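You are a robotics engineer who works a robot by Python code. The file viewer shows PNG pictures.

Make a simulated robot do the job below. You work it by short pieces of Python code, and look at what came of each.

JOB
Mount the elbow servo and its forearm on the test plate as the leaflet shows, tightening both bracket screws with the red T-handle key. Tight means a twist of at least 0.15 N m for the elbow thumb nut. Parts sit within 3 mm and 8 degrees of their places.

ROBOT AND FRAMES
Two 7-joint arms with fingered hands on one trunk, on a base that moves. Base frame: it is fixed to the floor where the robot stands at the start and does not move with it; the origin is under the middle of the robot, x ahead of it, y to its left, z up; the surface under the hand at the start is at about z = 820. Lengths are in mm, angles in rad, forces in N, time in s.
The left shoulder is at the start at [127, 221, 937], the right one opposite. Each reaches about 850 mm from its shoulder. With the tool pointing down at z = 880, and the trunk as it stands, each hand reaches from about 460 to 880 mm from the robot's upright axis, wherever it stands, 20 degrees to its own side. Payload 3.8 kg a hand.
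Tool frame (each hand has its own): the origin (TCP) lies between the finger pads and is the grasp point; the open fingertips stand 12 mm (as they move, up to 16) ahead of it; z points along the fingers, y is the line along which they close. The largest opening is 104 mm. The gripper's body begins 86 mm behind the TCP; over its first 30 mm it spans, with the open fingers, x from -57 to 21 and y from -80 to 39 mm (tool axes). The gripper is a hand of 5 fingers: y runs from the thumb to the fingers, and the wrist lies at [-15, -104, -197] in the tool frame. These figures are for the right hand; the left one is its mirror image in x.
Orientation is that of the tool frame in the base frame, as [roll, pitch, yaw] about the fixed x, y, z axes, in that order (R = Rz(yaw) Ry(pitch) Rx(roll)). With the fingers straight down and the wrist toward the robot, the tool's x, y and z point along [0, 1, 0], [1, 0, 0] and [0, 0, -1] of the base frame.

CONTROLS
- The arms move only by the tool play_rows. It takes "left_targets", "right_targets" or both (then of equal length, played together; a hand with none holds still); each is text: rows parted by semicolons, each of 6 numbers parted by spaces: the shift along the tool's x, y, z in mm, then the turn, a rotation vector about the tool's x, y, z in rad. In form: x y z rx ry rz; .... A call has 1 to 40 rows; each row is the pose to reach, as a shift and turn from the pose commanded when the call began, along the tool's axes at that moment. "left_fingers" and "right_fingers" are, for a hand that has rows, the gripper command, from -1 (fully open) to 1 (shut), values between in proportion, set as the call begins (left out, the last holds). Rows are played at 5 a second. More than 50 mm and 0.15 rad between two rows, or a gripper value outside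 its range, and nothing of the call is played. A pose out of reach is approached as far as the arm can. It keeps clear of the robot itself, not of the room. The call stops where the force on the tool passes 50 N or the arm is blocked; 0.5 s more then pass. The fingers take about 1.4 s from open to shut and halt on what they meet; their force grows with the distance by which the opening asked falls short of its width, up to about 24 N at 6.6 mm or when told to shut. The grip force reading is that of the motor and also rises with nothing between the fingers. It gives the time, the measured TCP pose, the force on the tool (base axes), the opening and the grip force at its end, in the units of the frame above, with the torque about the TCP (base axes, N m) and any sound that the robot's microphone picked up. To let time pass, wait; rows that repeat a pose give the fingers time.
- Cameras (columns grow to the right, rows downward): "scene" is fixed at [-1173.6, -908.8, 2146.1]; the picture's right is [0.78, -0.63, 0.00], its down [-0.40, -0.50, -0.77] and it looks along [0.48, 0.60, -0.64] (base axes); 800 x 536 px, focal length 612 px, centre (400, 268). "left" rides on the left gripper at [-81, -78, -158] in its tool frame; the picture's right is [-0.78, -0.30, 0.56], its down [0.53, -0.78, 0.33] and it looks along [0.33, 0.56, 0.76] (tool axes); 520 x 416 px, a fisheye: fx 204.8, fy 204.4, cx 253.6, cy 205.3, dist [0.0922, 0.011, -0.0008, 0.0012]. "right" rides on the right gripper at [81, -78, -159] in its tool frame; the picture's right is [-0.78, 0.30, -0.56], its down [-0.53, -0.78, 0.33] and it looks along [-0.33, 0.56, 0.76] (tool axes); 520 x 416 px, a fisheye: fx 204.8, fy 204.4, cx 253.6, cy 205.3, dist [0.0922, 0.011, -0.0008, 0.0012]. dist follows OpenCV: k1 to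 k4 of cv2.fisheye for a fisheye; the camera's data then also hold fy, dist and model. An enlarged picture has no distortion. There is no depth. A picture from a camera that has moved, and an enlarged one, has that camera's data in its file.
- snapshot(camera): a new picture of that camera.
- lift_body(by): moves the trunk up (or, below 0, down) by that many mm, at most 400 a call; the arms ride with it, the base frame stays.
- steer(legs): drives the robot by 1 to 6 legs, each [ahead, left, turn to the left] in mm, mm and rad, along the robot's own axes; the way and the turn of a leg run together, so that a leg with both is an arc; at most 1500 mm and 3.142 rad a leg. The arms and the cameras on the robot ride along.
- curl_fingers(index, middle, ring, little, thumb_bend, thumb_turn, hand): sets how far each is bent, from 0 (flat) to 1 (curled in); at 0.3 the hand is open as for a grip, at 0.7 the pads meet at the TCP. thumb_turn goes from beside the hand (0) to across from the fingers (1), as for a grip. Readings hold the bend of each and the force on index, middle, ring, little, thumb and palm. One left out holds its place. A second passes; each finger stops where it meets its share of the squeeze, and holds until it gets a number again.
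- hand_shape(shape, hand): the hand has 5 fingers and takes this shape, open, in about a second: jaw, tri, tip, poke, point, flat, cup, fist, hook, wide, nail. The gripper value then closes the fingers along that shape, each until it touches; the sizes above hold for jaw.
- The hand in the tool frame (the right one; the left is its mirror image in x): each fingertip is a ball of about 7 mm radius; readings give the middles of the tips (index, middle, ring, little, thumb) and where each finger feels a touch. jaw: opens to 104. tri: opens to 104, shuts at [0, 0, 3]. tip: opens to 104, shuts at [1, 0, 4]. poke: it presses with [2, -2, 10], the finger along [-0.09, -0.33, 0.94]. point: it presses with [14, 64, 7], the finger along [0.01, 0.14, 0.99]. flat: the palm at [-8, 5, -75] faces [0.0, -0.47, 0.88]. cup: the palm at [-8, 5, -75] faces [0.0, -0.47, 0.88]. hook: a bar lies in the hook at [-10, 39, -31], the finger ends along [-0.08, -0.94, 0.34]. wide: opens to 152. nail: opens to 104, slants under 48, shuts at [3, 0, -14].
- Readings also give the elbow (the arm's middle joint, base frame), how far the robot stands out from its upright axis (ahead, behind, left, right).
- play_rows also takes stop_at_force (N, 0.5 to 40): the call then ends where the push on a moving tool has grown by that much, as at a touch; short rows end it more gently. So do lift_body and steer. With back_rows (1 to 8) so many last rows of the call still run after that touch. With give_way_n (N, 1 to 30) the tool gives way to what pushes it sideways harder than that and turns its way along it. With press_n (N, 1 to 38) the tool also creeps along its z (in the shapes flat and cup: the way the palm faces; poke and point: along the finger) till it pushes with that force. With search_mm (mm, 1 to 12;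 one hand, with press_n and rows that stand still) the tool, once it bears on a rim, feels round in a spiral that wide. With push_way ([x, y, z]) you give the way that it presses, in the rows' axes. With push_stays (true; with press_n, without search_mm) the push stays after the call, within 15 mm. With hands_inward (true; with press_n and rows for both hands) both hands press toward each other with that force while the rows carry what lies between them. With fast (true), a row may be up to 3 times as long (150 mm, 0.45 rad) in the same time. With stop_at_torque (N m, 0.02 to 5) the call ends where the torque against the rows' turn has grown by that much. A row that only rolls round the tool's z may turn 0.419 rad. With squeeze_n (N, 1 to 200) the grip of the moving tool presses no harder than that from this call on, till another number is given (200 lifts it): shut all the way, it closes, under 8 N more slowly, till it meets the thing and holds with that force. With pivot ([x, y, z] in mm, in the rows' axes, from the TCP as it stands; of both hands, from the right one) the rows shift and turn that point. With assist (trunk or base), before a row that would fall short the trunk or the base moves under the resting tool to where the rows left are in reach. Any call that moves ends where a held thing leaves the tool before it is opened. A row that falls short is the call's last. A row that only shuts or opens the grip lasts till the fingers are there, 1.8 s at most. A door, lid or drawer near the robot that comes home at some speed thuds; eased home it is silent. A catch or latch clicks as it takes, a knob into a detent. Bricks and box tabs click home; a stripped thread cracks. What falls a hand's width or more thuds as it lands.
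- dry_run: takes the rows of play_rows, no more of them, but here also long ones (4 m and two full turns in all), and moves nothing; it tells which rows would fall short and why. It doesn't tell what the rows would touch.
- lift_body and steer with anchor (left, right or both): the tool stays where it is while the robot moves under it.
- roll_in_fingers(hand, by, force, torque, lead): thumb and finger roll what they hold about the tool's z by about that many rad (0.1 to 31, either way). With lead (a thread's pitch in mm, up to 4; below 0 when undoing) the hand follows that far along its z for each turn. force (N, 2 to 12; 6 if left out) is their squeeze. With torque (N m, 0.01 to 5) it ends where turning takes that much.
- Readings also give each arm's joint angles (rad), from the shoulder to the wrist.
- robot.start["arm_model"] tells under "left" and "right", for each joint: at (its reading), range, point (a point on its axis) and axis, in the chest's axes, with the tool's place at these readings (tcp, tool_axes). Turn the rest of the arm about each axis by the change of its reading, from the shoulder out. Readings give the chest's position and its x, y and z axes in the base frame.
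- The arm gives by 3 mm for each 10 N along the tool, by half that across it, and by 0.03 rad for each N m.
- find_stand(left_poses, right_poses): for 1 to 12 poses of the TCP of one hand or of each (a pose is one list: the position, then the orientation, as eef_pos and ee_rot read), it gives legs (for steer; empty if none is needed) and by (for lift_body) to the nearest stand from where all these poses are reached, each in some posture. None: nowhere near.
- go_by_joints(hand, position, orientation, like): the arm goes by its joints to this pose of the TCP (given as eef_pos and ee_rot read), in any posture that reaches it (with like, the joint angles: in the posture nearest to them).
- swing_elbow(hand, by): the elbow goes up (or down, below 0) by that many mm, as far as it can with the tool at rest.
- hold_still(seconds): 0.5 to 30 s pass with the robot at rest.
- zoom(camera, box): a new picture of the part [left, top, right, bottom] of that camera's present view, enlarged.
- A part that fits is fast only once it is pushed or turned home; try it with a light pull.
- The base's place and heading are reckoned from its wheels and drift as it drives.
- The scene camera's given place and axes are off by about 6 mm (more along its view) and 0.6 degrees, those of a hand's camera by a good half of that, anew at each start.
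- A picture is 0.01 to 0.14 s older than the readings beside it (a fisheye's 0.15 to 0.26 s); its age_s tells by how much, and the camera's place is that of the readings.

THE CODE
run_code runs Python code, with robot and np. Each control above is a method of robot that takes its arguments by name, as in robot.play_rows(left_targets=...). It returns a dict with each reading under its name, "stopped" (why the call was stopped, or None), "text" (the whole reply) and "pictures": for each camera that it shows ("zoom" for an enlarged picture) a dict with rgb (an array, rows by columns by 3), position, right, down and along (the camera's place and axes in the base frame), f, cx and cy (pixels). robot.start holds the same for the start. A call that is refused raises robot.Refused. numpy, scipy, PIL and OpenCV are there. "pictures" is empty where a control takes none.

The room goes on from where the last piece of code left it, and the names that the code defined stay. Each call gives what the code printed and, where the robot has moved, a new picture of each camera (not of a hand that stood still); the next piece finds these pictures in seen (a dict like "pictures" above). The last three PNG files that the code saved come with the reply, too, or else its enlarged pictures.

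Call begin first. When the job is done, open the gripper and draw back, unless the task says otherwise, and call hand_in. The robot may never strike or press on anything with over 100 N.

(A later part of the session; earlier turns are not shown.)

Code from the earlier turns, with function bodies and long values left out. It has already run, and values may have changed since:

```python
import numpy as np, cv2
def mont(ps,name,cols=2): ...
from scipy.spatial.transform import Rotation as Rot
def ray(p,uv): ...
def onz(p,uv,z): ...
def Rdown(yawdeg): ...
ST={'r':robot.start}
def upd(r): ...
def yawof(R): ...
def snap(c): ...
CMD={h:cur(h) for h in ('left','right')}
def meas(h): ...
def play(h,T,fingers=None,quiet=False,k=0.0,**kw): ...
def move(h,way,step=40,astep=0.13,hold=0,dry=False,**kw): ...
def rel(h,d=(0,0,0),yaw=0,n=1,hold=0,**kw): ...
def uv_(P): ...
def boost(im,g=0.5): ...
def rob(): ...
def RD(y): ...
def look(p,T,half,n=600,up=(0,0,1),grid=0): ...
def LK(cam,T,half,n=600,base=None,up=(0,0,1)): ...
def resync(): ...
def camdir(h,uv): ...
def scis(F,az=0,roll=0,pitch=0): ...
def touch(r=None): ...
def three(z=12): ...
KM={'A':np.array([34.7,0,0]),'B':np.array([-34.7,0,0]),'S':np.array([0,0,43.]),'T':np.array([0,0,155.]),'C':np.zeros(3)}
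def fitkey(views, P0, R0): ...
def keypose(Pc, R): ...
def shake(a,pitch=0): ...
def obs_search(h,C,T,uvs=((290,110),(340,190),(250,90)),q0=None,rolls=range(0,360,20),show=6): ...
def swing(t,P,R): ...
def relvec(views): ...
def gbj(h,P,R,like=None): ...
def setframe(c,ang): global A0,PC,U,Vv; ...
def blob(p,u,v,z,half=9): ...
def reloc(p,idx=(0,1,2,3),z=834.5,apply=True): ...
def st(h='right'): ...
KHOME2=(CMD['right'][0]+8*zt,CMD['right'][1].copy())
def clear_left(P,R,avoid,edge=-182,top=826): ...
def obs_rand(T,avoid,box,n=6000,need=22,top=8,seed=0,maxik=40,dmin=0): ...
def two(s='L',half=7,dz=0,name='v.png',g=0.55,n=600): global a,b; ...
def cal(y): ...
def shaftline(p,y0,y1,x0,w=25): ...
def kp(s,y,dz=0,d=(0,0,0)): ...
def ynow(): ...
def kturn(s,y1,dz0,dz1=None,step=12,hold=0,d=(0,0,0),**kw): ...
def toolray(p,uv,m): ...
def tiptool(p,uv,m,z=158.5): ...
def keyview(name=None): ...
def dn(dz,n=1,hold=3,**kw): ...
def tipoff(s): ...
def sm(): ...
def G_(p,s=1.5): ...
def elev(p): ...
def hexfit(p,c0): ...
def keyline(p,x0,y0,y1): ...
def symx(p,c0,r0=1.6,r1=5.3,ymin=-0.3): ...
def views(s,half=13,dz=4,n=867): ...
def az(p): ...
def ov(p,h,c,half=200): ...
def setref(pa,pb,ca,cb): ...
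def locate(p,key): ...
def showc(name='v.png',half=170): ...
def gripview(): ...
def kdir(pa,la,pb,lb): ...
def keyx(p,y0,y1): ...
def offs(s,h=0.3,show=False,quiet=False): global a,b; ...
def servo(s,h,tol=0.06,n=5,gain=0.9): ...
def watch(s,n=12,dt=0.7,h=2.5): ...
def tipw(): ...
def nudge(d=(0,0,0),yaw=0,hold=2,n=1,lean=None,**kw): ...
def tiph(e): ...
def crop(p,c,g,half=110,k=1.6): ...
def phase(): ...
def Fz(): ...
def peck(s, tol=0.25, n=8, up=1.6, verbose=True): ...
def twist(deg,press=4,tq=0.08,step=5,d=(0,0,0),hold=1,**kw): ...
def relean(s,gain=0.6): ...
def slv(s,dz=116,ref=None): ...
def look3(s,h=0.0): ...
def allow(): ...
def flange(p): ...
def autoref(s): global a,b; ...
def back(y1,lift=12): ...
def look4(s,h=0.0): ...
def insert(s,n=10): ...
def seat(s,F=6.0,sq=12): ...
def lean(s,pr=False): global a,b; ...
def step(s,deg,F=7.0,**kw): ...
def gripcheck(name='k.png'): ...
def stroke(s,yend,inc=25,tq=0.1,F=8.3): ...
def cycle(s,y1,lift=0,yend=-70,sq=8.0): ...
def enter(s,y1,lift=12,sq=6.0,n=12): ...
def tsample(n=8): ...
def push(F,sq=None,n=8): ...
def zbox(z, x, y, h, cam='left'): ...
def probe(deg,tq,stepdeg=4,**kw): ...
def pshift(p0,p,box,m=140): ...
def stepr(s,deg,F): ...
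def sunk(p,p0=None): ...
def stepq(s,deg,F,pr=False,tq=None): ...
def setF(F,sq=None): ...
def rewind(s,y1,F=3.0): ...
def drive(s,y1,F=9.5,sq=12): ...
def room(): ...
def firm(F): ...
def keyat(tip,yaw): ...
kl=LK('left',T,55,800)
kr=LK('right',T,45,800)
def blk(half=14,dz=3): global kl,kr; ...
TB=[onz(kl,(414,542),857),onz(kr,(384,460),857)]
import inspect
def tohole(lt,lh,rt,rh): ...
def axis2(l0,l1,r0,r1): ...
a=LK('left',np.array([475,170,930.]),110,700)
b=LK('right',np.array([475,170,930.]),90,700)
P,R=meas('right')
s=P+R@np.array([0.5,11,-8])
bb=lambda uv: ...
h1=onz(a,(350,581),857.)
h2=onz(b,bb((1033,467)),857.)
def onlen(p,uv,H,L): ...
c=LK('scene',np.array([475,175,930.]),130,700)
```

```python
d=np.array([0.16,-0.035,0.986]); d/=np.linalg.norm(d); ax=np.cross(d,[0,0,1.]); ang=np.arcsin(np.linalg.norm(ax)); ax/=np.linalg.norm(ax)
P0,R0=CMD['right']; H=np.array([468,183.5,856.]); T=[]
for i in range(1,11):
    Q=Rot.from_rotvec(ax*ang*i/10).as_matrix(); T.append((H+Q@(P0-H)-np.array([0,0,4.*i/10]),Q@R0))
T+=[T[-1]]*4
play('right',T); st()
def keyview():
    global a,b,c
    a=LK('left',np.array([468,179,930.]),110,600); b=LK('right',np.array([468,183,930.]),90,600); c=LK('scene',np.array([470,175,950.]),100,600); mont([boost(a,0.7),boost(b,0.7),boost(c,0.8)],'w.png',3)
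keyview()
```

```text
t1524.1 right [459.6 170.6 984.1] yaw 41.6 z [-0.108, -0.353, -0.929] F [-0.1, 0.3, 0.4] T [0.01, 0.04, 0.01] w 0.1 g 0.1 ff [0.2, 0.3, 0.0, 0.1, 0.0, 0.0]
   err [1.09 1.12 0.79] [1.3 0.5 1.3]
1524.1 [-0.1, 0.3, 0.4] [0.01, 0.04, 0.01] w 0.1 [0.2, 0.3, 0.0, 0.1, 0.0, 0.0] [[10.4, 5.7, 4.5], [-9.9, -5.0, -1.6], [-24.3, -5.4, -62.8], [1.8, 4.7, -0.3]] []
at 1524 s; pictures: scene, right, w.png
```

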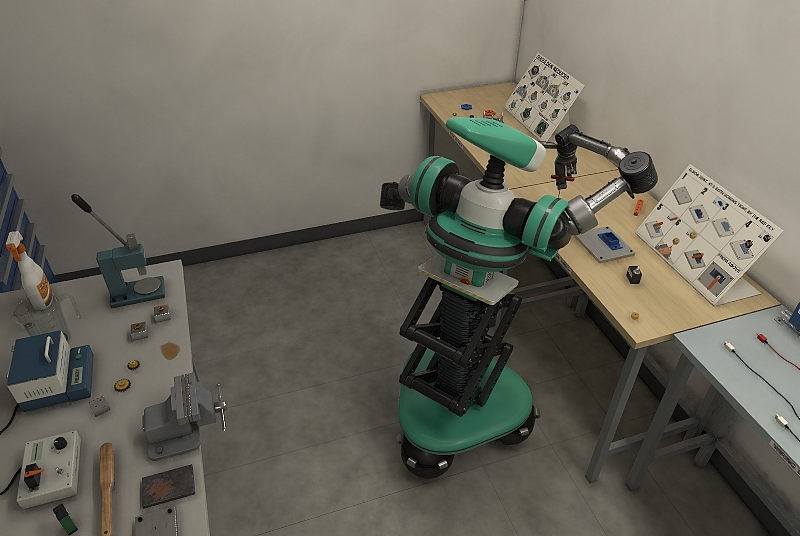

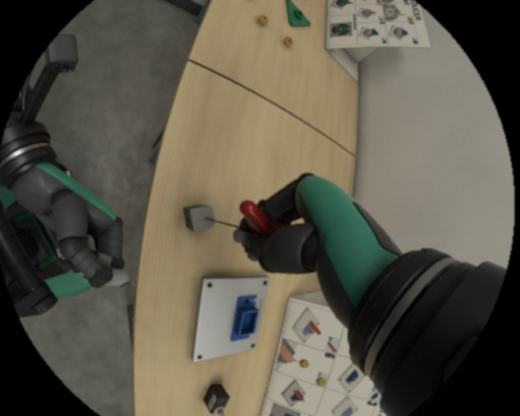

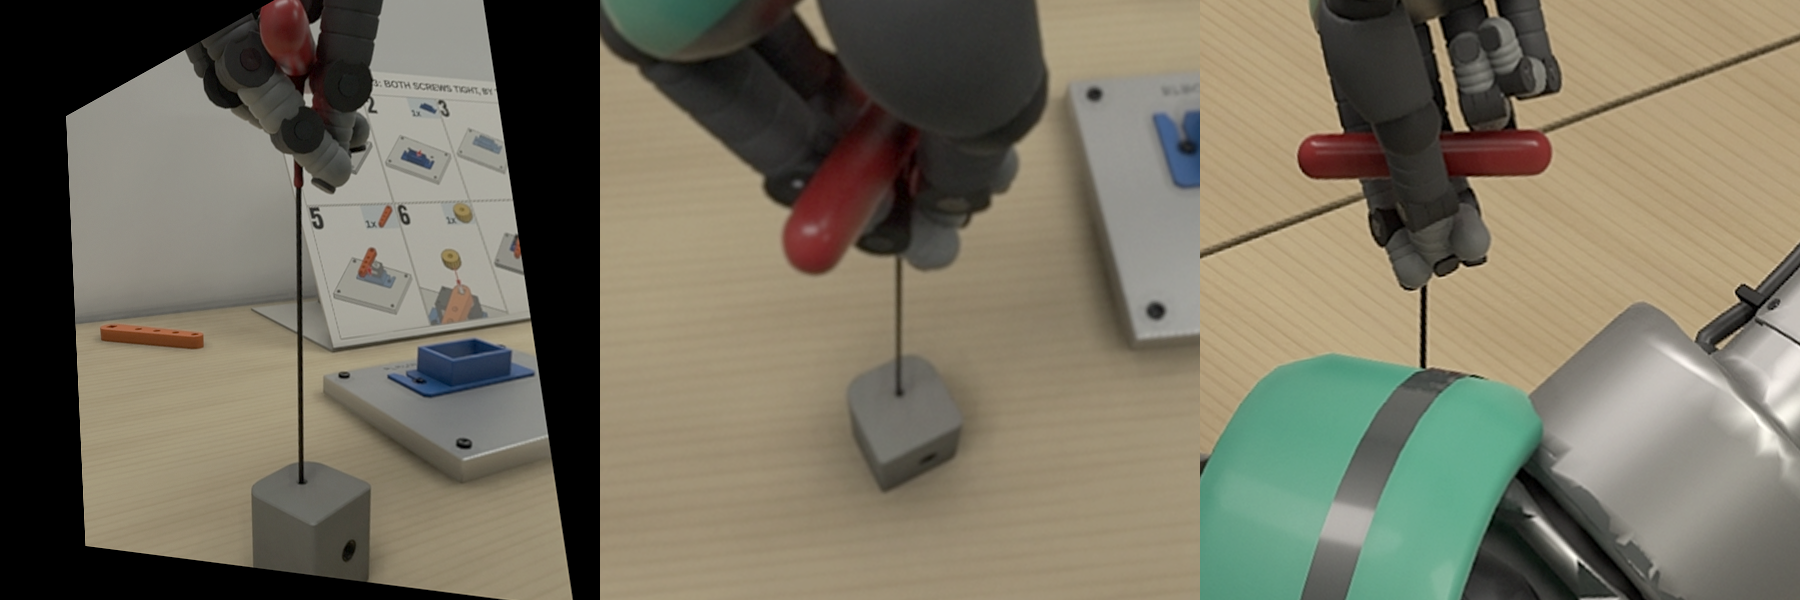

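```python
rel('right',(0,0,-22),n=11,hold=4); st(); keyview()
```

```text
t1527.2 right [458.  169.9 962.4] yaw 41.6 z [-0.109, -0.353, -0.929] F [0.1, 0.3, -0.6] T [-0.03, 0.02, 0.0] w 0.1 g 0.2 ff [0.2, 0.2, 0.0, 0.0, 0.1, 0.0]
   err [-0.51  0.42  1.09] [0.6 1.2 1.1]
1527.2 [0.1, 0.3, -0.6] [-0.03, 0.02, 0.0] w 0.1 [0.2, 0.2, 0.0, 0.0, 0.1, 0.0] [[10.4, 5.7, 4.5], [-9.9, -5.0, -1.6], [-24.3, -5.4, -62.8], [1.8, 4.7, -0.3]] []
at 1527 s; pictures: scene, right, w.png
```

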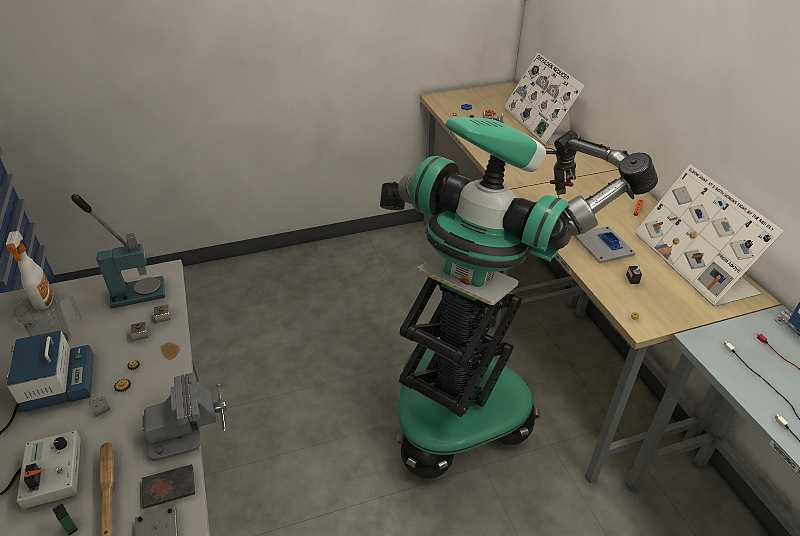

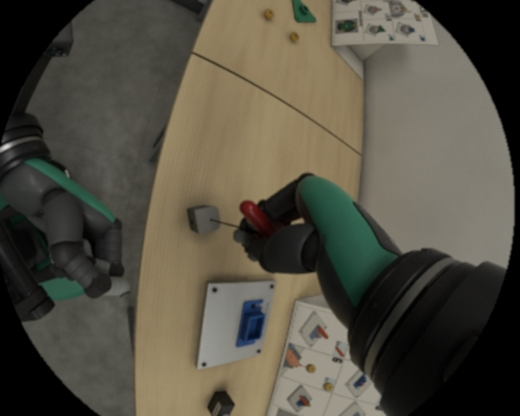

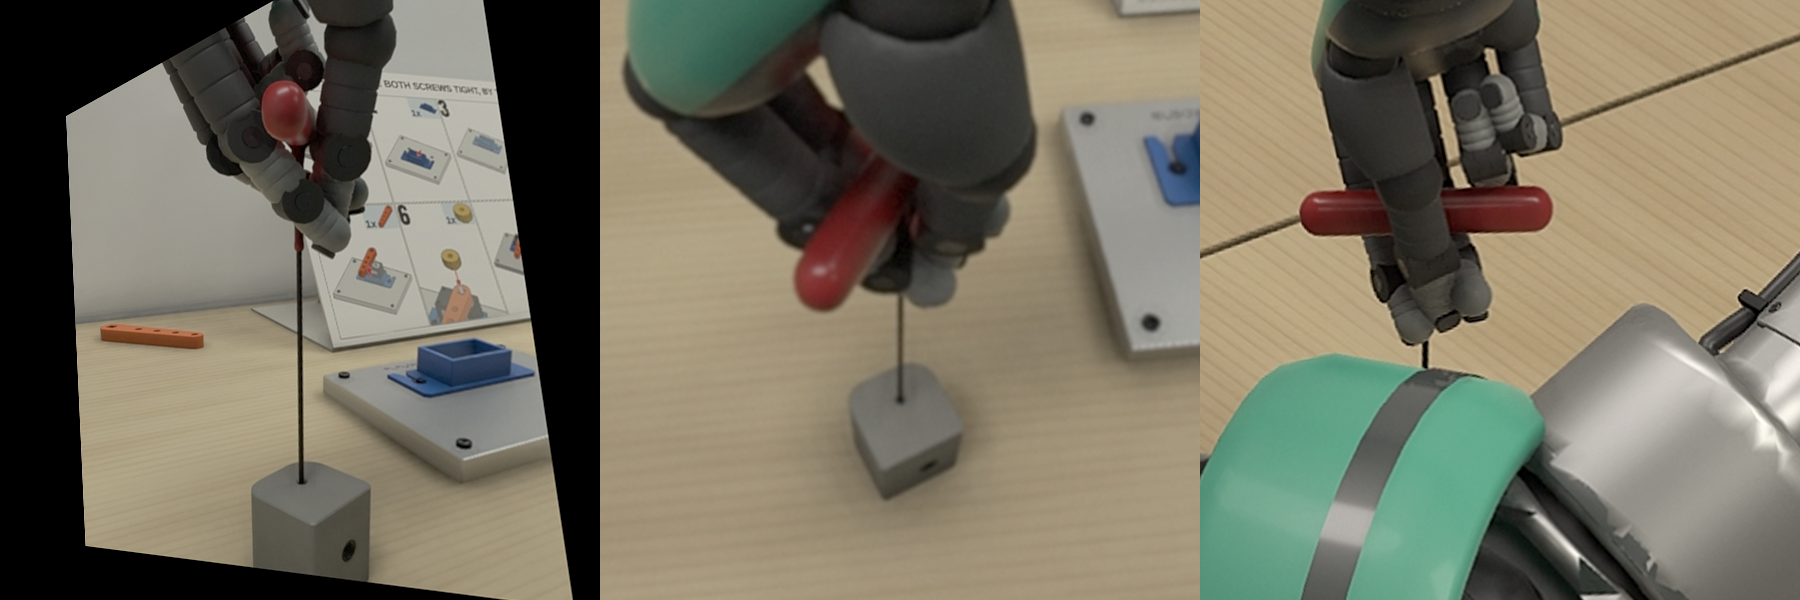

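```python
rel('right',(0,0,-2),n=1,hold=2,quiet=True); st()
r=upd(robot.curl_fingers(hand='right',thumb_bend=0.62)); st()
r=upd(robot.curl_fingers(hand='right',index=0.64,middle=0.68)); st()
keyview()
```

```text
1528.0 [0.0, -0.5, 0.8] [0.01, 0.01, 0.0] w 0.1 [0.2, 0.2, 0.1, 0.1, 0.0, 0.0] [[10.4, 5.7, 4.5], [-9.9, -5.0, -1.6], [-24.3, -5.4, -62.8], [1.8, 4.7, -0.3]] [] 
1529.3 [0.7, 0.6, 0.4] [-0.04, -0.01, -0.01] w 0.1 [0.3, 0.2, 0.0, 0.0, 0.0, 0.0] [[10.4, 3.6, 3.5], [-10.1, -7.3, -1.7], [-24.3, -5.4, -62.8], [0.9, 3.2, -0.5]] ['right_touch: [-, [-1.5, 9.1, -12.2], -, -, -]'] 
1530.6 [-0.3, 0.2, 1.2] [-0.01, 0.0, -0.01] w 2.7 [0.1, 0.1, 0.1, 0.0, 0.1, 0.1] [[9.5, 10.9, 4.4], [-10.0, -6.8, -3.4], [-24.3, -5.4, -62.8], [2.0, -5.8, -0.1]] []
at 1531 s; pictures: scene, right, w.png
```

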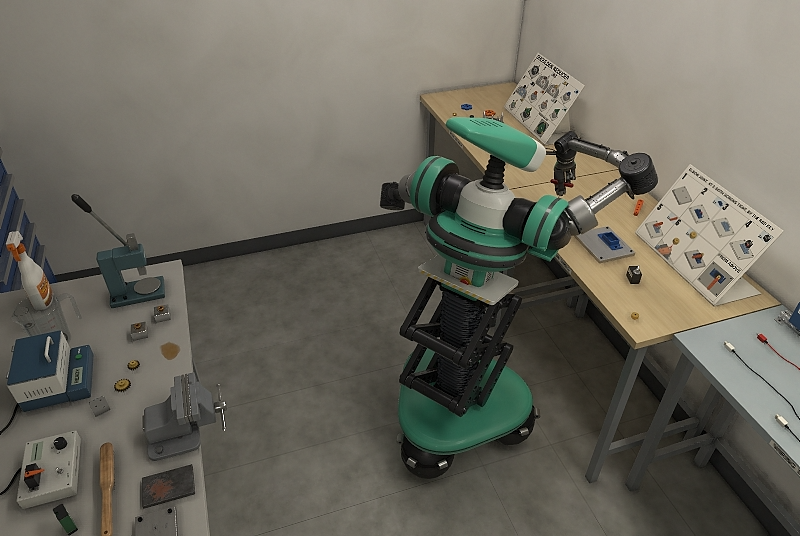

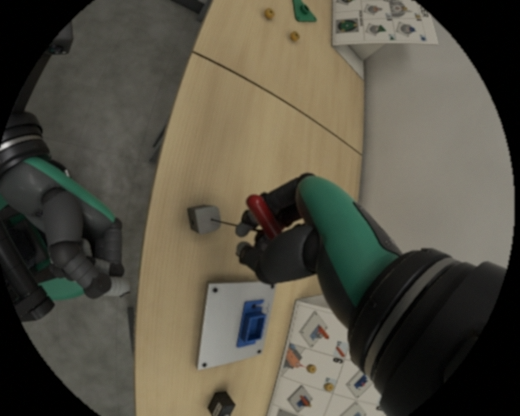

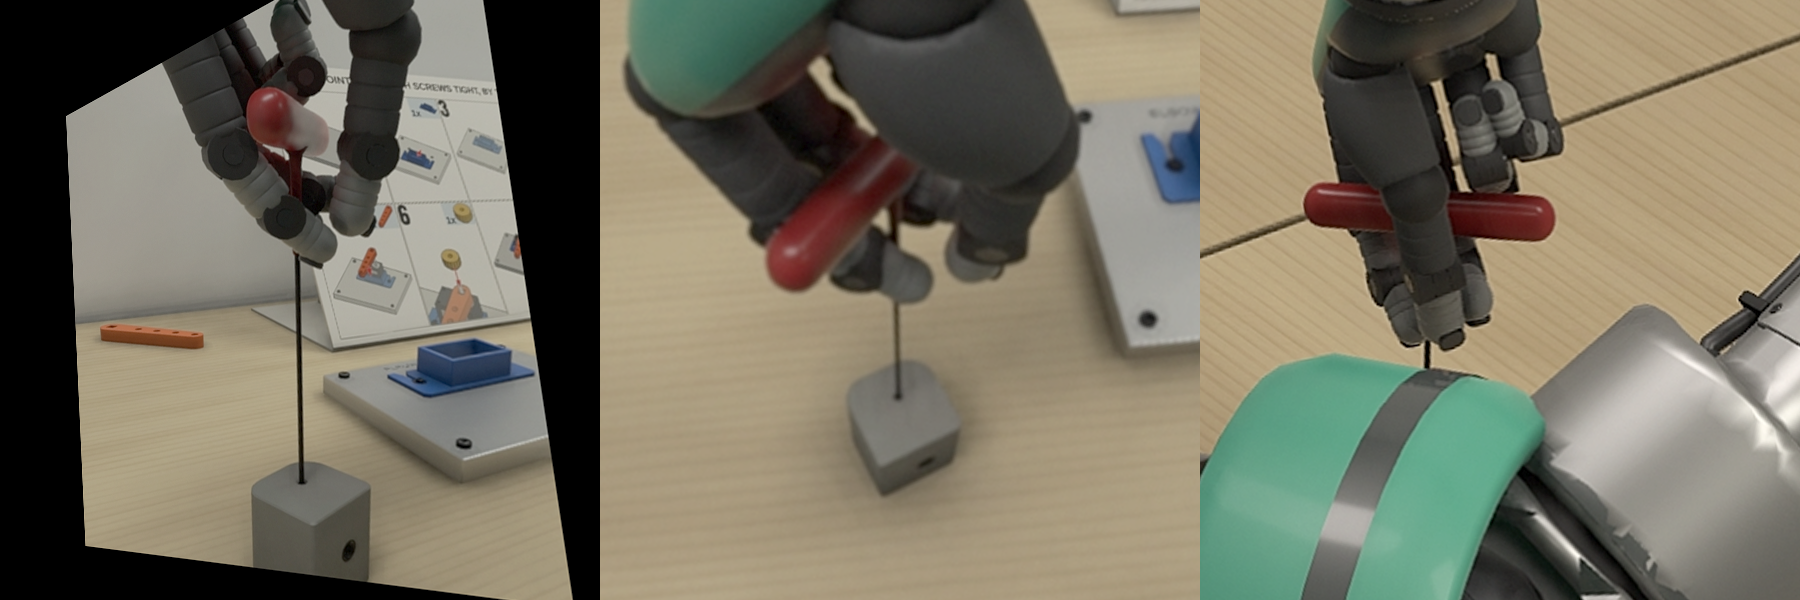

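```python
print(ST['r']['right_bend'])
r=upd(robot.curl_fingers(hand='right',index=0.58,middle=0.6,thumb_bend=0.55)); st(); print(r['right_bend'])
keyview()
```

```text
[0.66, 0.75, 1.0, 1.0, 0.67, 1.0]
1532.2 [-0.7, -0.4, 1.7] [0.02, 0.08, 0.0] w 31.0 [3.4, 1.1, 0.0, 0.0, 0.1, 0.0] [[7.8, 15.5, 3.9], [-9.9, 0.7, -1.5], [-24.3, -5.4, -62.8], [-3.1, -28.5, 2.4]] ['right_touch: [[3.2, 20.2, 2.3], [-3.3, 16.2, -10.2], -, -, -]'] 
[0.63, 0.73, 1.0, 1.0, 0.57, 1.0]
at 1533 s; pictures: scene, right, w.png
```

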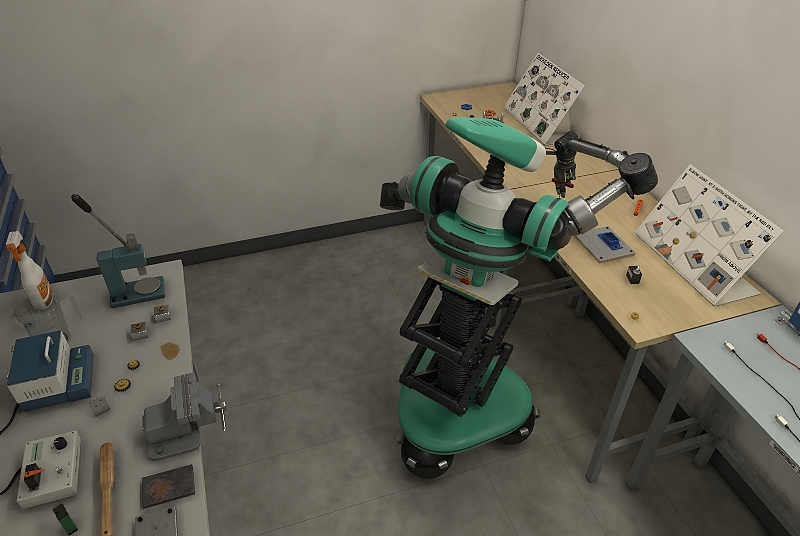

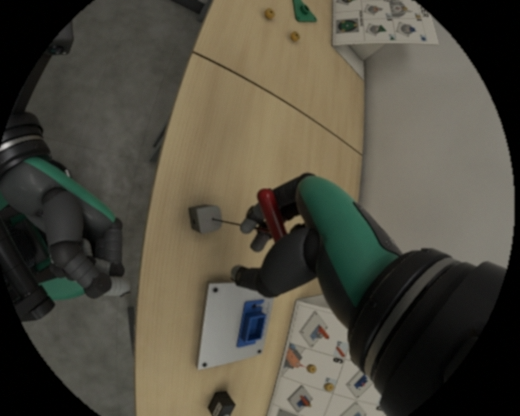

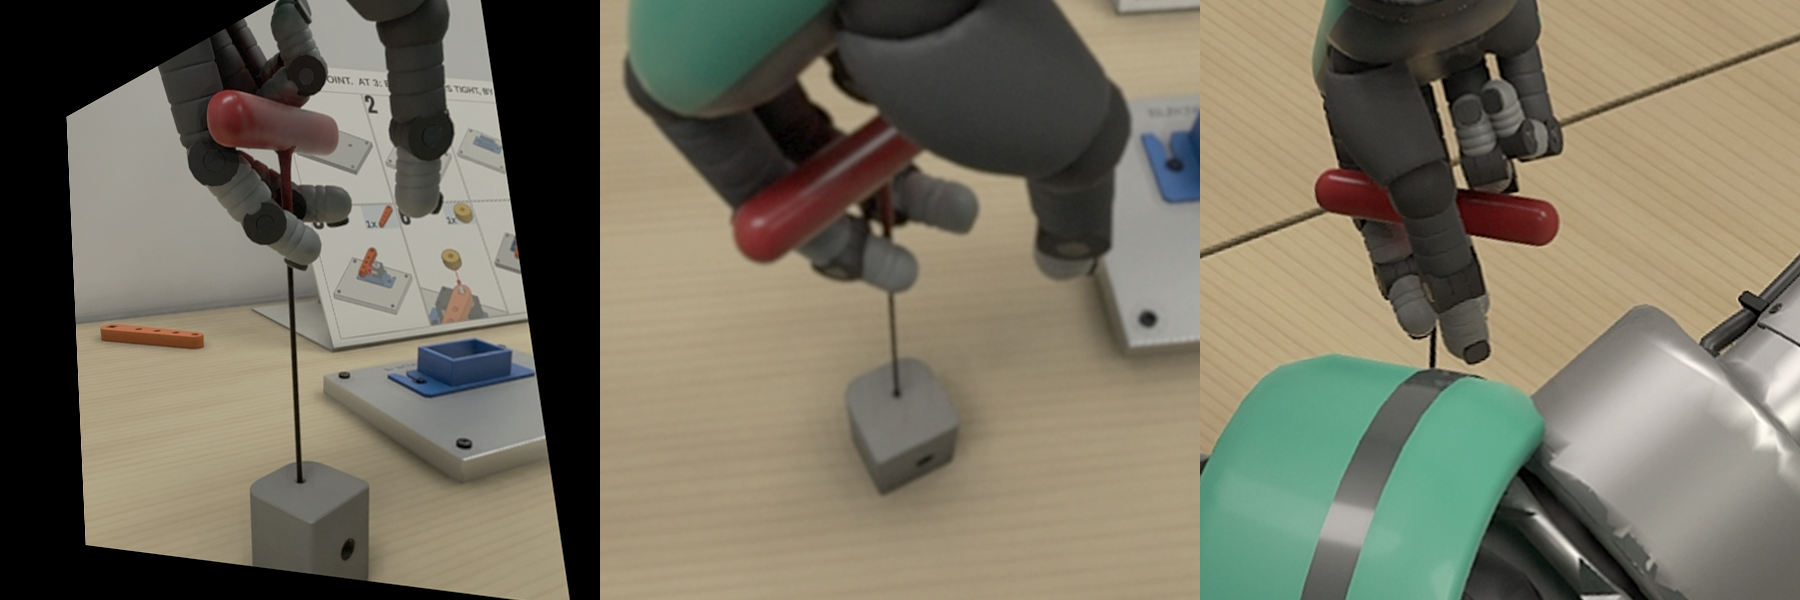

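```python
P,R=meas('right'); print(R.round(3), 'down in tool',-R[2].round(3))
X=P+R@np.array([0,15,-8])
a=LK('left',X,35,600); b=LK('right',X,35,600); c=LK('scene',X,50,600); mont([boost(a,0.55),boost(b,0.55),boost(c,0.6)],'w.png',3)
print(ST['r']['text'])
```

```text
[[-0.7   0.71 -0.11]
 [ 0.69  0.63 -0.35]
 [-0.18 -0.32 -0.93]] down in tool [0.18 0.32 0.93]
time_s: 1532.2
left_eef_pos: [311.5, 146.7, 944.6]
left_ee_rot: [-0.945, 0.719, -2.789]
left_force: [0.8, -0.7, -0.3]
left_mean force: [-0.14, 0.06, 0.11]
left_wrist_torque: [-0.02, -0.05, 0.0]
left_grip_width: 96.3
left_gripper_force: 0.1
left_shape: fist
left_bend: [1.0, 1.0, 1.0, 1.0, 0.85, 0.84]
left_finger forces: [0.0, 0.0, 0.0, 0.1, 0.0, 0.1]
left_fingertips: [[-6.3, -4.9, -57.4], [10.3, -6.7, -57.2], [25.5, -9.7, -61.8], [36.7, -9.8, -67.5], [-20.0, 18.6, -19.5]]
left_joint angles: [0.611, 0.918, -1.005, 2.33, 2.019, -0.284, 1.213]
left_elbow: [30.4, 610.9, 906.7]
right_eef_pos: [459.5, 170.4, 959.7]
right_ee_rot: [-2.808, 0.181, 2.359]
right_force: [-0.7, -0.4, 1.7]
right_mean force: [-0.44, 0.01, 0.73]
right_wrist_torque: [0.02, 0.08, 0.0]
right_grip_width: 31.0
right_gripper_force: 2.4
right_shape: fingers
right_bend: [0.63, 0.73, 1.0, 1.0, 0.57, 1.0]
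right_finger forces: [3.4, 1.1, 0.0, 0.0, 0.1, 0.0]
right_fingertips: [[7.8, 15.5, 3.9], [-9.9, 0.7, -1.5], [-24.3, -5.4, -62.8], [-35.0, -7.0, -67.2], [-3.1, -28.5, 2.4]]
right_touch: [[3.2, 20.2, 2.3], [-3.3, 16.2, -10.2], -, -, -]
right_joint angles: [-0.661, 2.517, 1.114, 1.957, 1.737, -1.223, 0.661]
right_elbow: [332.9, -150.1, 1231.7]
trunk travel left (down, up): [-166.0, 290.0]
robot x, y, heading: [-23.6, 144.4, 0.233]
stands out: [542.0, 389.0, 507.0, 441.0]
chest position: [8.9, 152.7, 1089.8]
chest axes: [[0.9487, 0.228, -0.219], [-0.2337, 0.9723, -0.0001], [0.2129, 0.0512, 0.9757]]
at 1533 s; pictures: w.png
```

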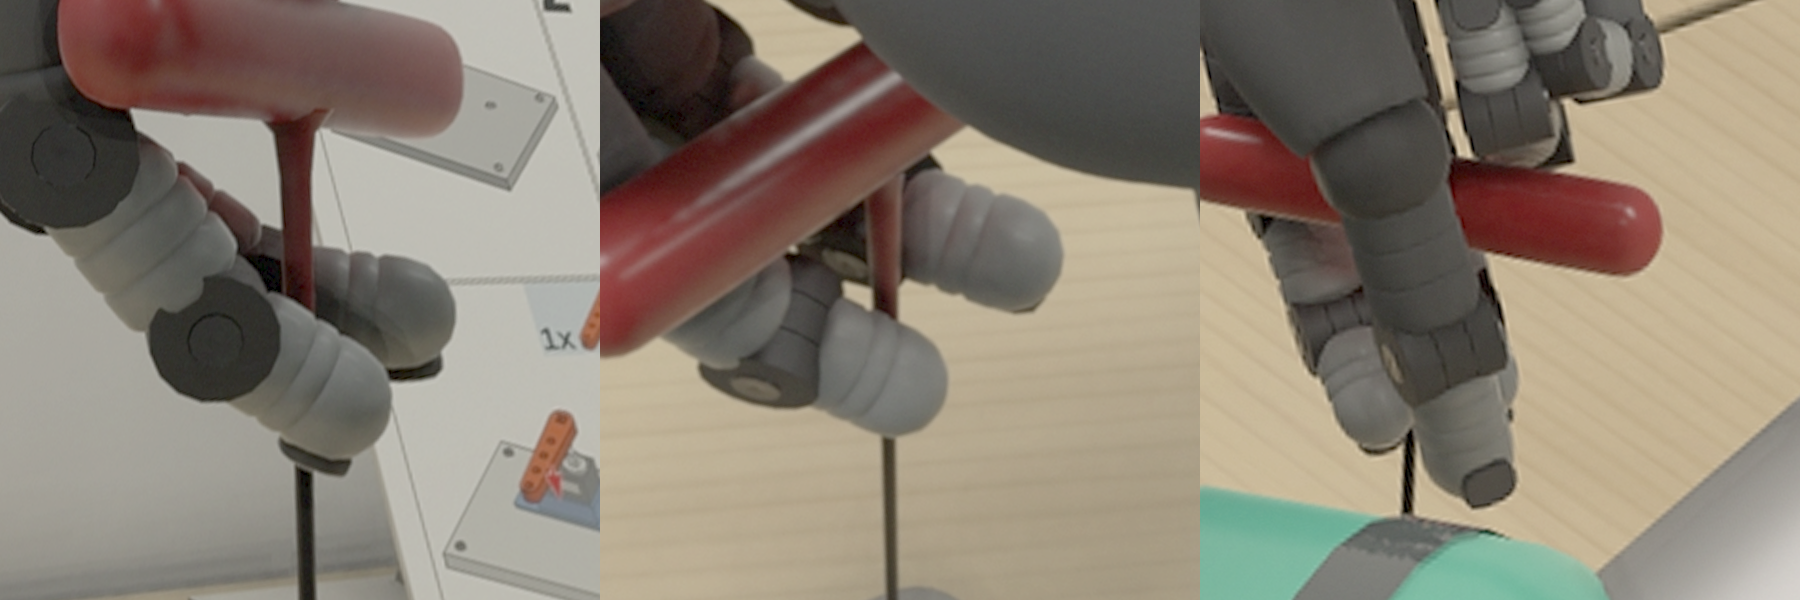

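```python
def tiltabout(h,Xw,rv,d=(0,0,0),n=6,hold=3,**kw):
    P0,R0=CMD[h]; T=[]
    for i in range(1,n+1):
        Q=Rot.from_rotvec(np.asarray(rv)*i/n).as_matrix(); T.append((Xw+Q@(P0-Xw)+np.asarray(d,float)*i/n,Q@R0))
    return play(h,T+[T[-1]]*hold,**kw)
P,R=CMD['right']; yh=R[:,1].copy(); yh[2]=0; yh/=np.linalg.norm(yh)
for s in (1,-1):
    Q=Rot.from_rotvec(yh*s*0.2).as_matrix(); print(s,-(Q@R)[2].round(3))
sg=1 if -(Rot.from_rotvec(yh*0.2).as_matrix()@R)[2,0]<0.1 else -1
X=P+R@np.array([0,18,-4])
tiltabout('right',X,yh*sg*0.2,-yh*3+np.array([0,0,1.5])); st(); keyview()
```

```text
1 [-0.01  0.32  0.95]
-1 [0.37 0.32 0.87]
t1535.1 right [456.7 168.  961.5] yaw 45.5 z [-0.227, -0.212, -0.951] F [0.1, 0.2, -0.3] T [-0.01, -0.02, -0.05] w 37.1 g 0.1 ff [0.0, 0.0, 0.0, 0.1, 0.1, 0.1]
   err [0.18 0.8  0.89] [ 1.9 -5.2  3.1]
1535.1 [0.1, 0.2, -0.3] [-0.01, -0.02, -0.05] w 37.1 [0.0, 0.0, 0.0, 0.1, 0.1, 0.1] [[6.1, 24.2, 3.5], [-11.2, 20.0, 4.3], [-24.3, -5.4, -62.8], [-3.1, -28.5, 2.4]] []
at 1535 s; pictures: scene, right, w.png
```

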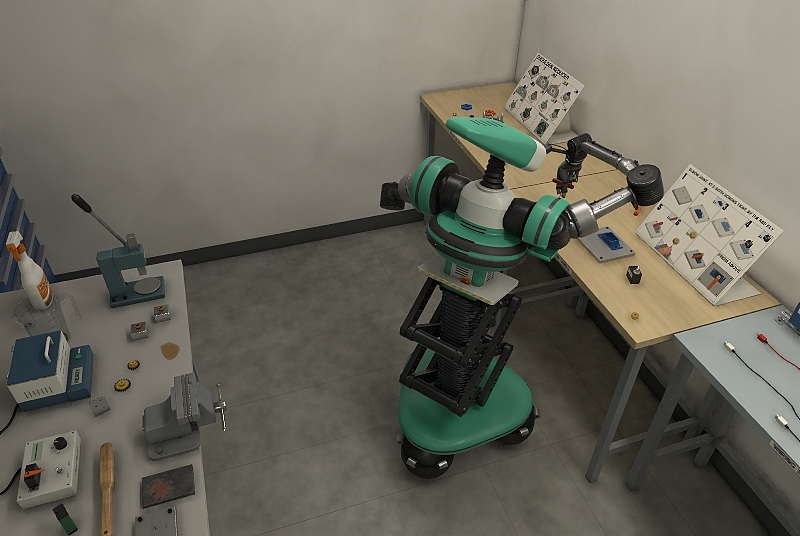

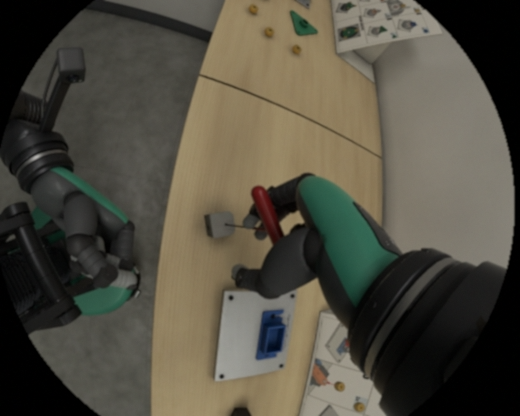

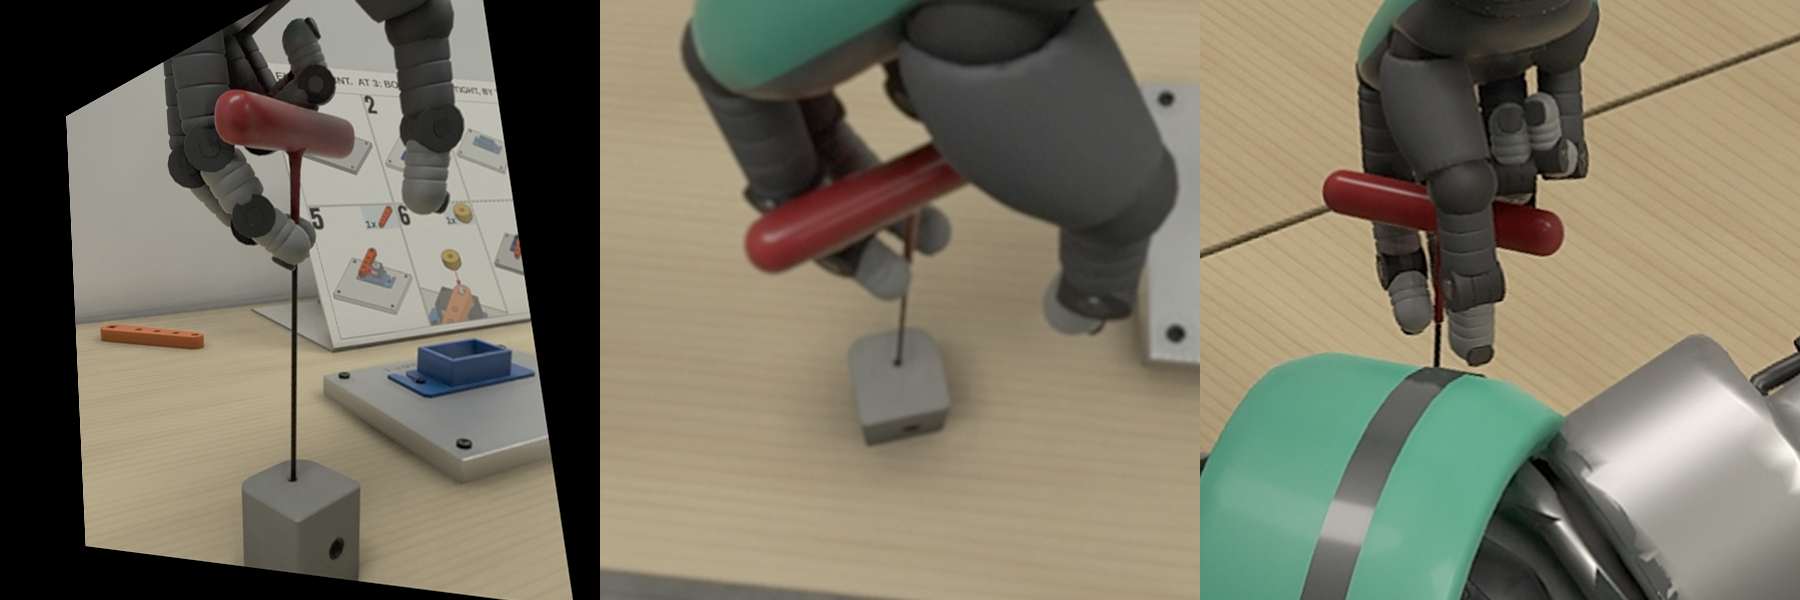

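```python
r=upd(robot.curl_fingers(hand='right',index=0.5,middle=0.5)); st()
r=upd(robot.curl_fingers(hand='right',index=0.35,middle=0.35,thumb_bend=0.4)); st(); print(r['right_bend'])
keyview()
```

```text
1536.4 [0.3, 0.2, -0.2] [0.0, 0.0, 0.04] w 44.9 [0.0, 0.0, 0.0, 0.0, 0.1, 0.0] [[5.5, 31.9, 3.0], [-11.1, 26.0, 3.7], [-24.3, -5.4, -62.8], [-2.7, -27.5, 1.9]] [] 
1537.7 [-0.3, 0.2, -0.5] [0.02, 0.0, 0.01] w 72.9 [0.0, 0.1, 0.0, 0.1, 0.0, 0.0] [[6.2, 43.1, 4.2], [-12.0, 41.4, 6.3], [-24.3, -5.4, -62.8], [-5.3, -43.8, 3.2]] [] 
[0.42, 0.43, 1.0, 1.0, 0.42, 1.0]
at 1538 s; pictures: scene, right, w.png
```

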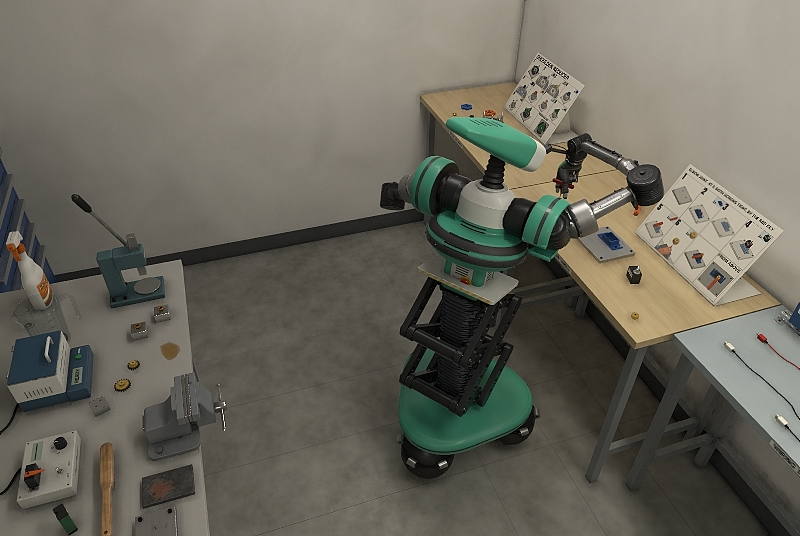

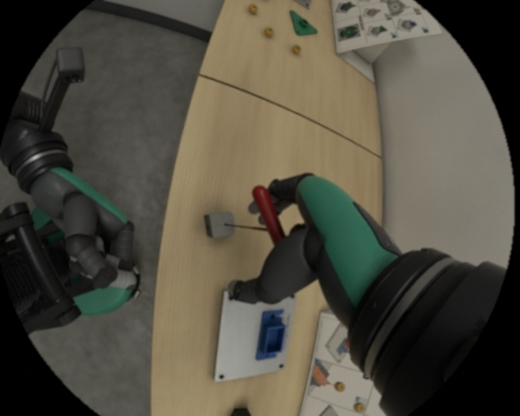

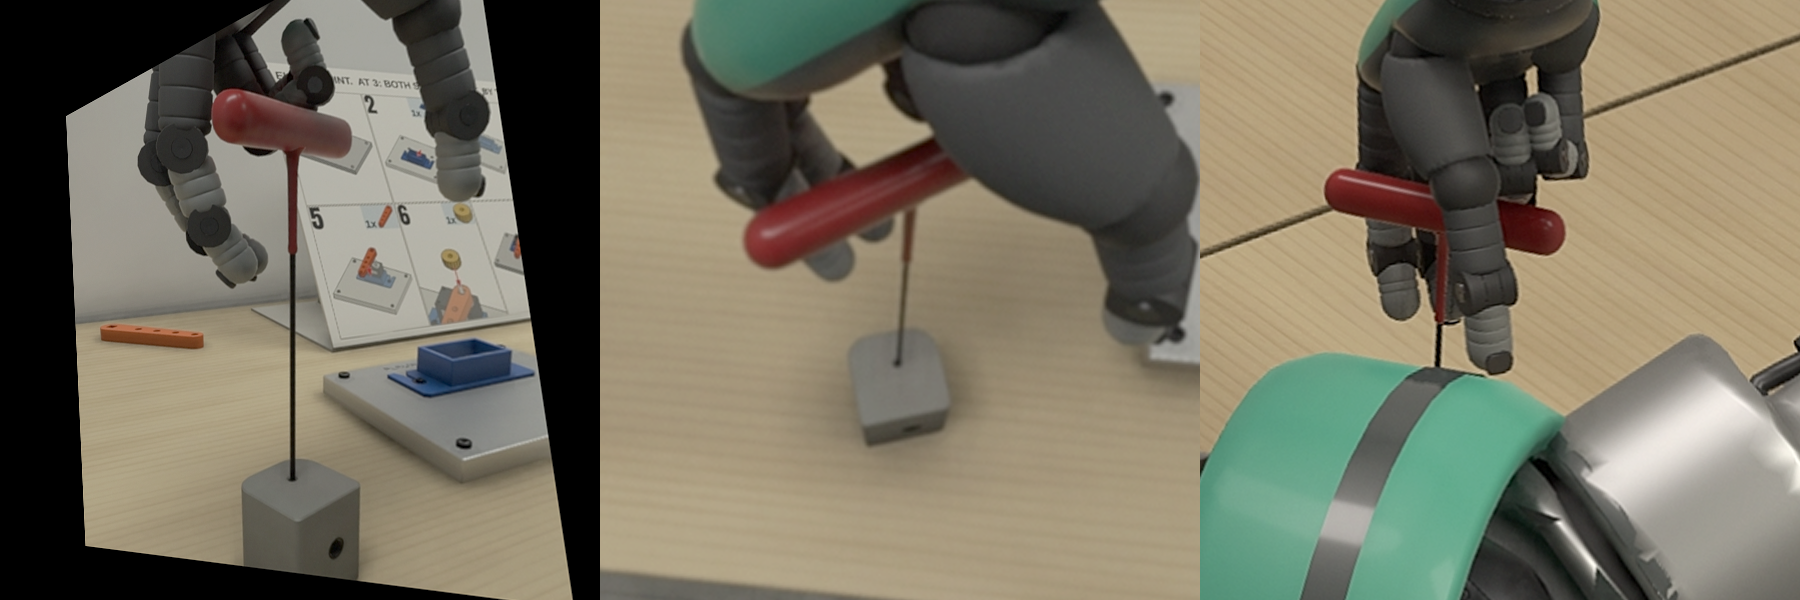

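```python
P,R=CMD['right']; rel('right',-R[:,2]*75,n=6,hold=3); st()
r=upd(robot.hand_shape(shape='tri',hand='right')); resync()
a=LK('left',np.array([468,179,950.]),90,600); b=LK('right',np.array([468,183,985.]),70,600); c=LK('scene',np.array([470,175,975.]),70,600); mont([boost(a,0.7),boost(b,0.7),boost(c,0.8)],'w.png',3)
print(KM, uv_(meas('right')[0]), yawof(meas('right')[1])); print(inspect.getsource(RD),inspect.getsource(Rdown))
```

```text
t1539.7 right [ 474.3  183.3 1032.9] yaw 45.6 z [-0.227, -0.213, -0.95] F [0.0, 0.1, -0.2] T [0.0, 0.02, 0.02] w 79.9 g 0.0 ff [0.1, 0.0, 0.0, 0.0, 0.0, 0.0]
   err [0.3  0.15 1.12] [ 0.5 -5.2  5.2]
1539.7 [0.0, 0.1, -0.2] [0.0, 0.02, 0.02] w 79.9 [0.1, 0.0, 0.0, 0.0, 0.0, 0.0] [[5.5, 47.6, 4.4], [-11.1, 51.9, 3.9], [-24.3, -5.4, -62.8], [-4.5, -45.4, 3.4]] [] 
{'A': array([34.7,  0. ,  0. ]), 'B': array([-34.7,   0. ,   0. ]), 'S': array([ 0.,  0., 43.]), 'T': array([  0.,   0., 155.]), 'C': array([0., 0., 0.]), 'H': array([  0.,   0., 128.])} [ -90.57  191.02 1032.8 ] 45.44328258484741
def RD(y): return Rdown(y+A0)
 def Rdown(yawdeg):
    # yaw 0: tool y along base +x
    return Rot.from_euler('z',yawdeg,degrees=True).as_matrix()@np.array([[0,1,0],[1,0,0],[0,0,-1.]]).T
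at 1541 s; pictures: scene, right, w.png
```

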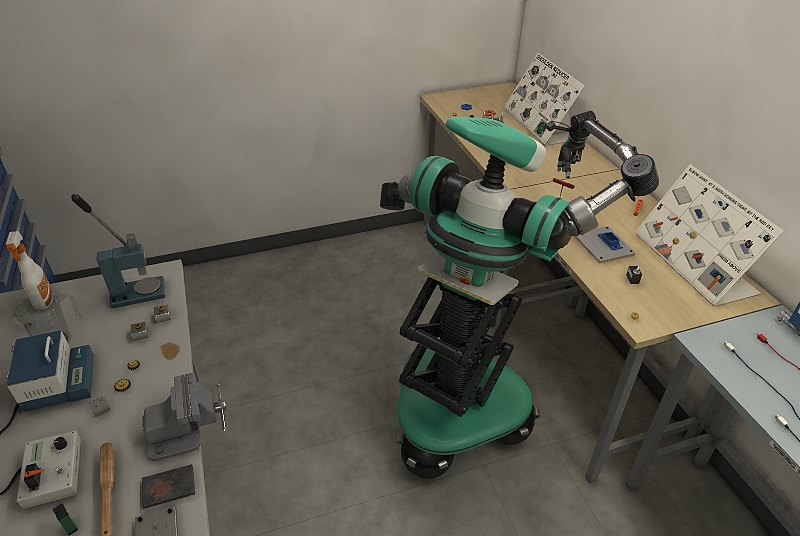

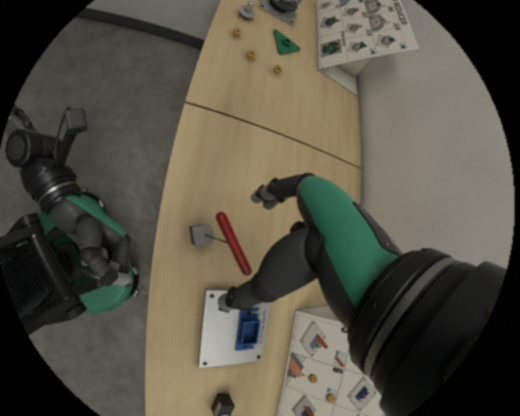

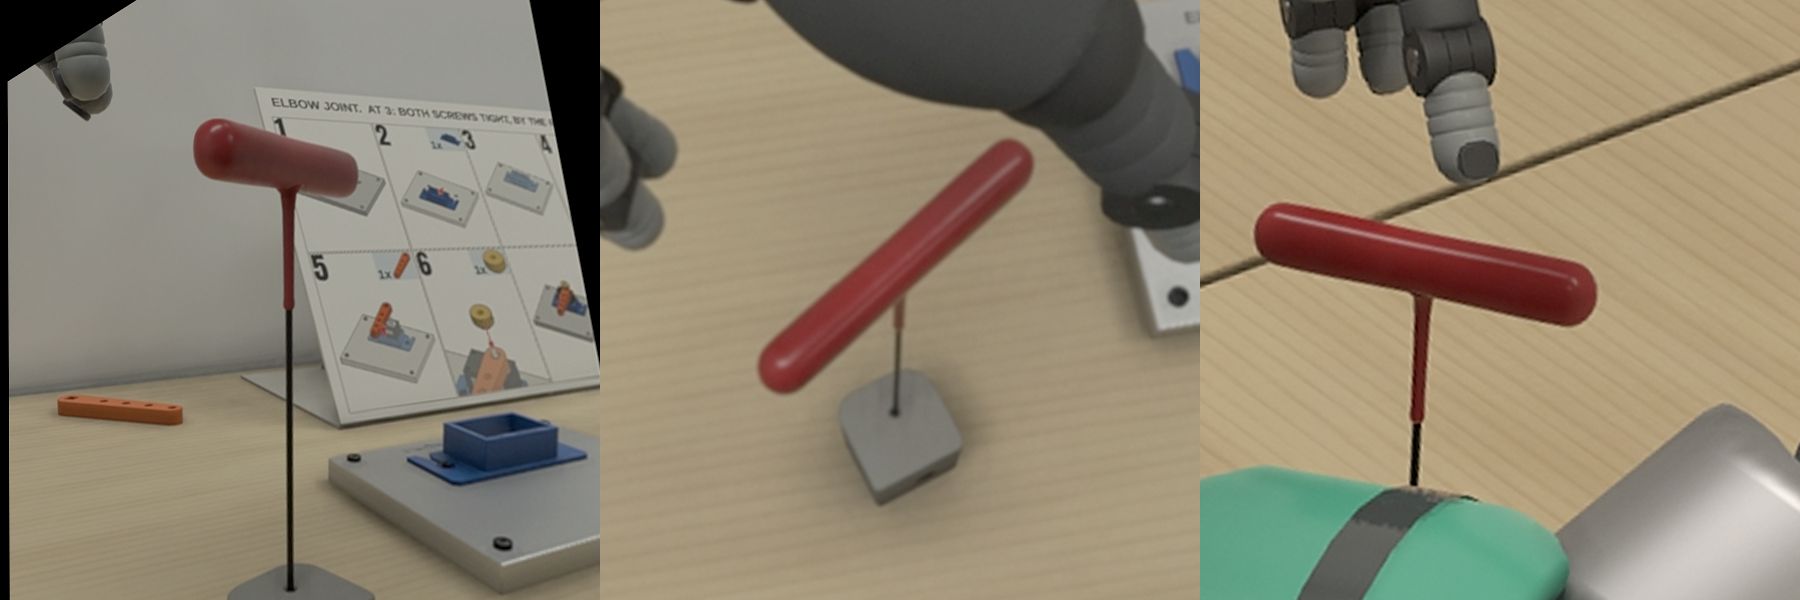

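```python
A_=onz(b,(785-600,366),984.); B_=onz(b,(1008-600,165),984.); print(A_,B_,np.linalg.norm(A_-B_))
dx=A_-B_; print('handle dir base',np.degrees(np.arctan2(dx[1],dx[0])),' orig',np.degrees(np.arctan2(RD(76)[1,0],RD(76)[0,0])))
print(uv_((A_+B_)/2), KHOME2[0], uv_(KHOME2[0]))
p0=robot.start['pictures']['scene']; 
c0=look(p0,np.array([470,175,930.]),110,600) if 'model' not in p0 else None
print(rob())
c1=look(snap('scene'),np.array([470,175,930.]),110,600)
mont([c0['rgb'],c1['rgb']],'w.png')
```

```text
[468.38 213.63 984.  ] [483.97 141.83 984.  ] 73.47130285152014
handle dir base 102.2509012632537  orig 143.65964714143894
[-86.79 186.76 984.  ] [470.15 180.66 992.63] [-93.47 187.18 992.63]
(array([-536.39,  -34.04]), np.float64(35.69026948510926))
at 1541 s; pictures: w.png
```

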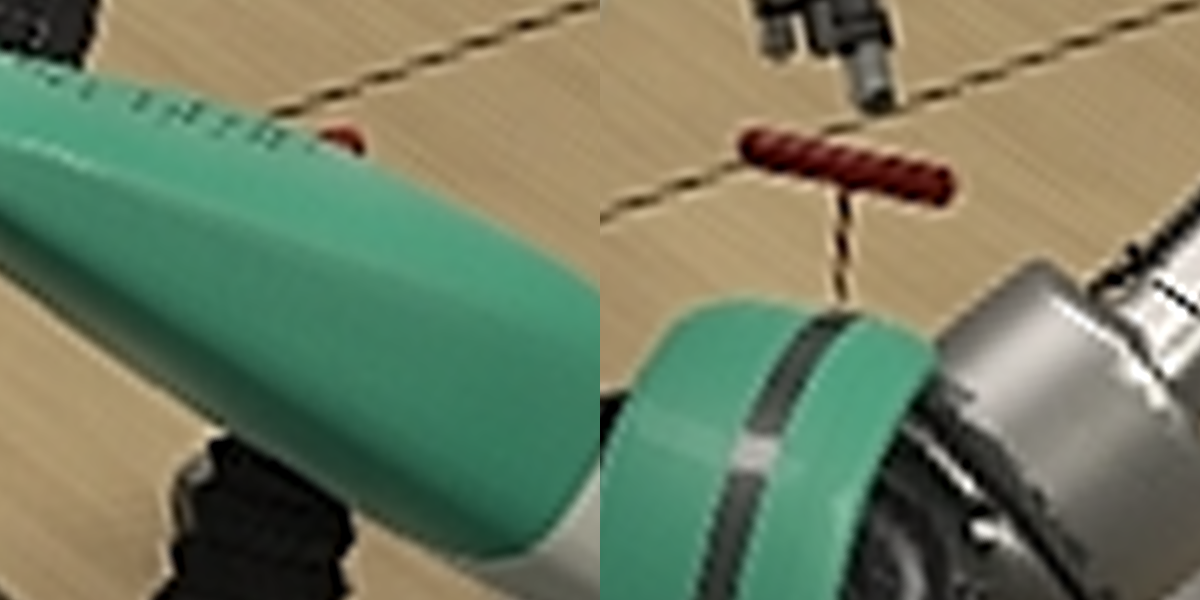

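```python
KC=np.array([475.,179.,0]); Rh=Rdown(45)
def thumbat(ang,rad,z):
    X=KC+np.array([rad*np.cos(np.radians(ang)),rad*np.sin(np.radians(ang)),z]); return (X-Rh@np.array(ST['r']['right_fingertips'][4]),Rh)
st()
move('right',thumbat(-118,35,1020),hold=2)
move('right',thumbat(-118,35,985),step=10,hold=3,stop_at_force=3)
a=LK('left',np.array([468,179,970.]),70,600); b=LK('right',np.array([468,170,985.]),70,600); mont([boost(a,0.7),boost(b,0.7)],'w.png')
```

```text
1540.6 [0.0, 0.5, -0.4] [-0.02, 0.04, -0.03] w 101.3 [0.0, 0.0, 0.0, 0.1, 0.1, 0.1] [[8.8, 57.4, 2.4], [-8.4, 59.1, 4.5], [-25.3, -5.4, -57.5], [-0.5, -59.4, 1.2]] [] 
t1541.8 right [ 499.1  190.2 1020.5] yaw 45.0 z [-0.0, 0.003, -1.0] F [-0.6, 0.3, 0.5] T [-0.04, -0.01, -0.01] w 103.9 g 0.0 ff [0.0, 0.0, 0.0, 0.0, 0.0, 0.1]
   err [-1.12 -0.25 -0.7 ] [2.5 0.3 0.8]
t1543.9 right [500.5 189.9 985.7] yaw 45.0 z [-0.002, 0.002, -1.0] F [1.3, -1.3, 0.9] T [0.03, 0.0, 0.0] w 103.9 g 0.1 ff [0.0, 0.0, 0.0, 0.1, 0.0, 0.0]
   err [-0.42  0.72 -1.  ] [1.8 2.4 0.8]
at 1544 s; pictures: scene, right, w.png
```

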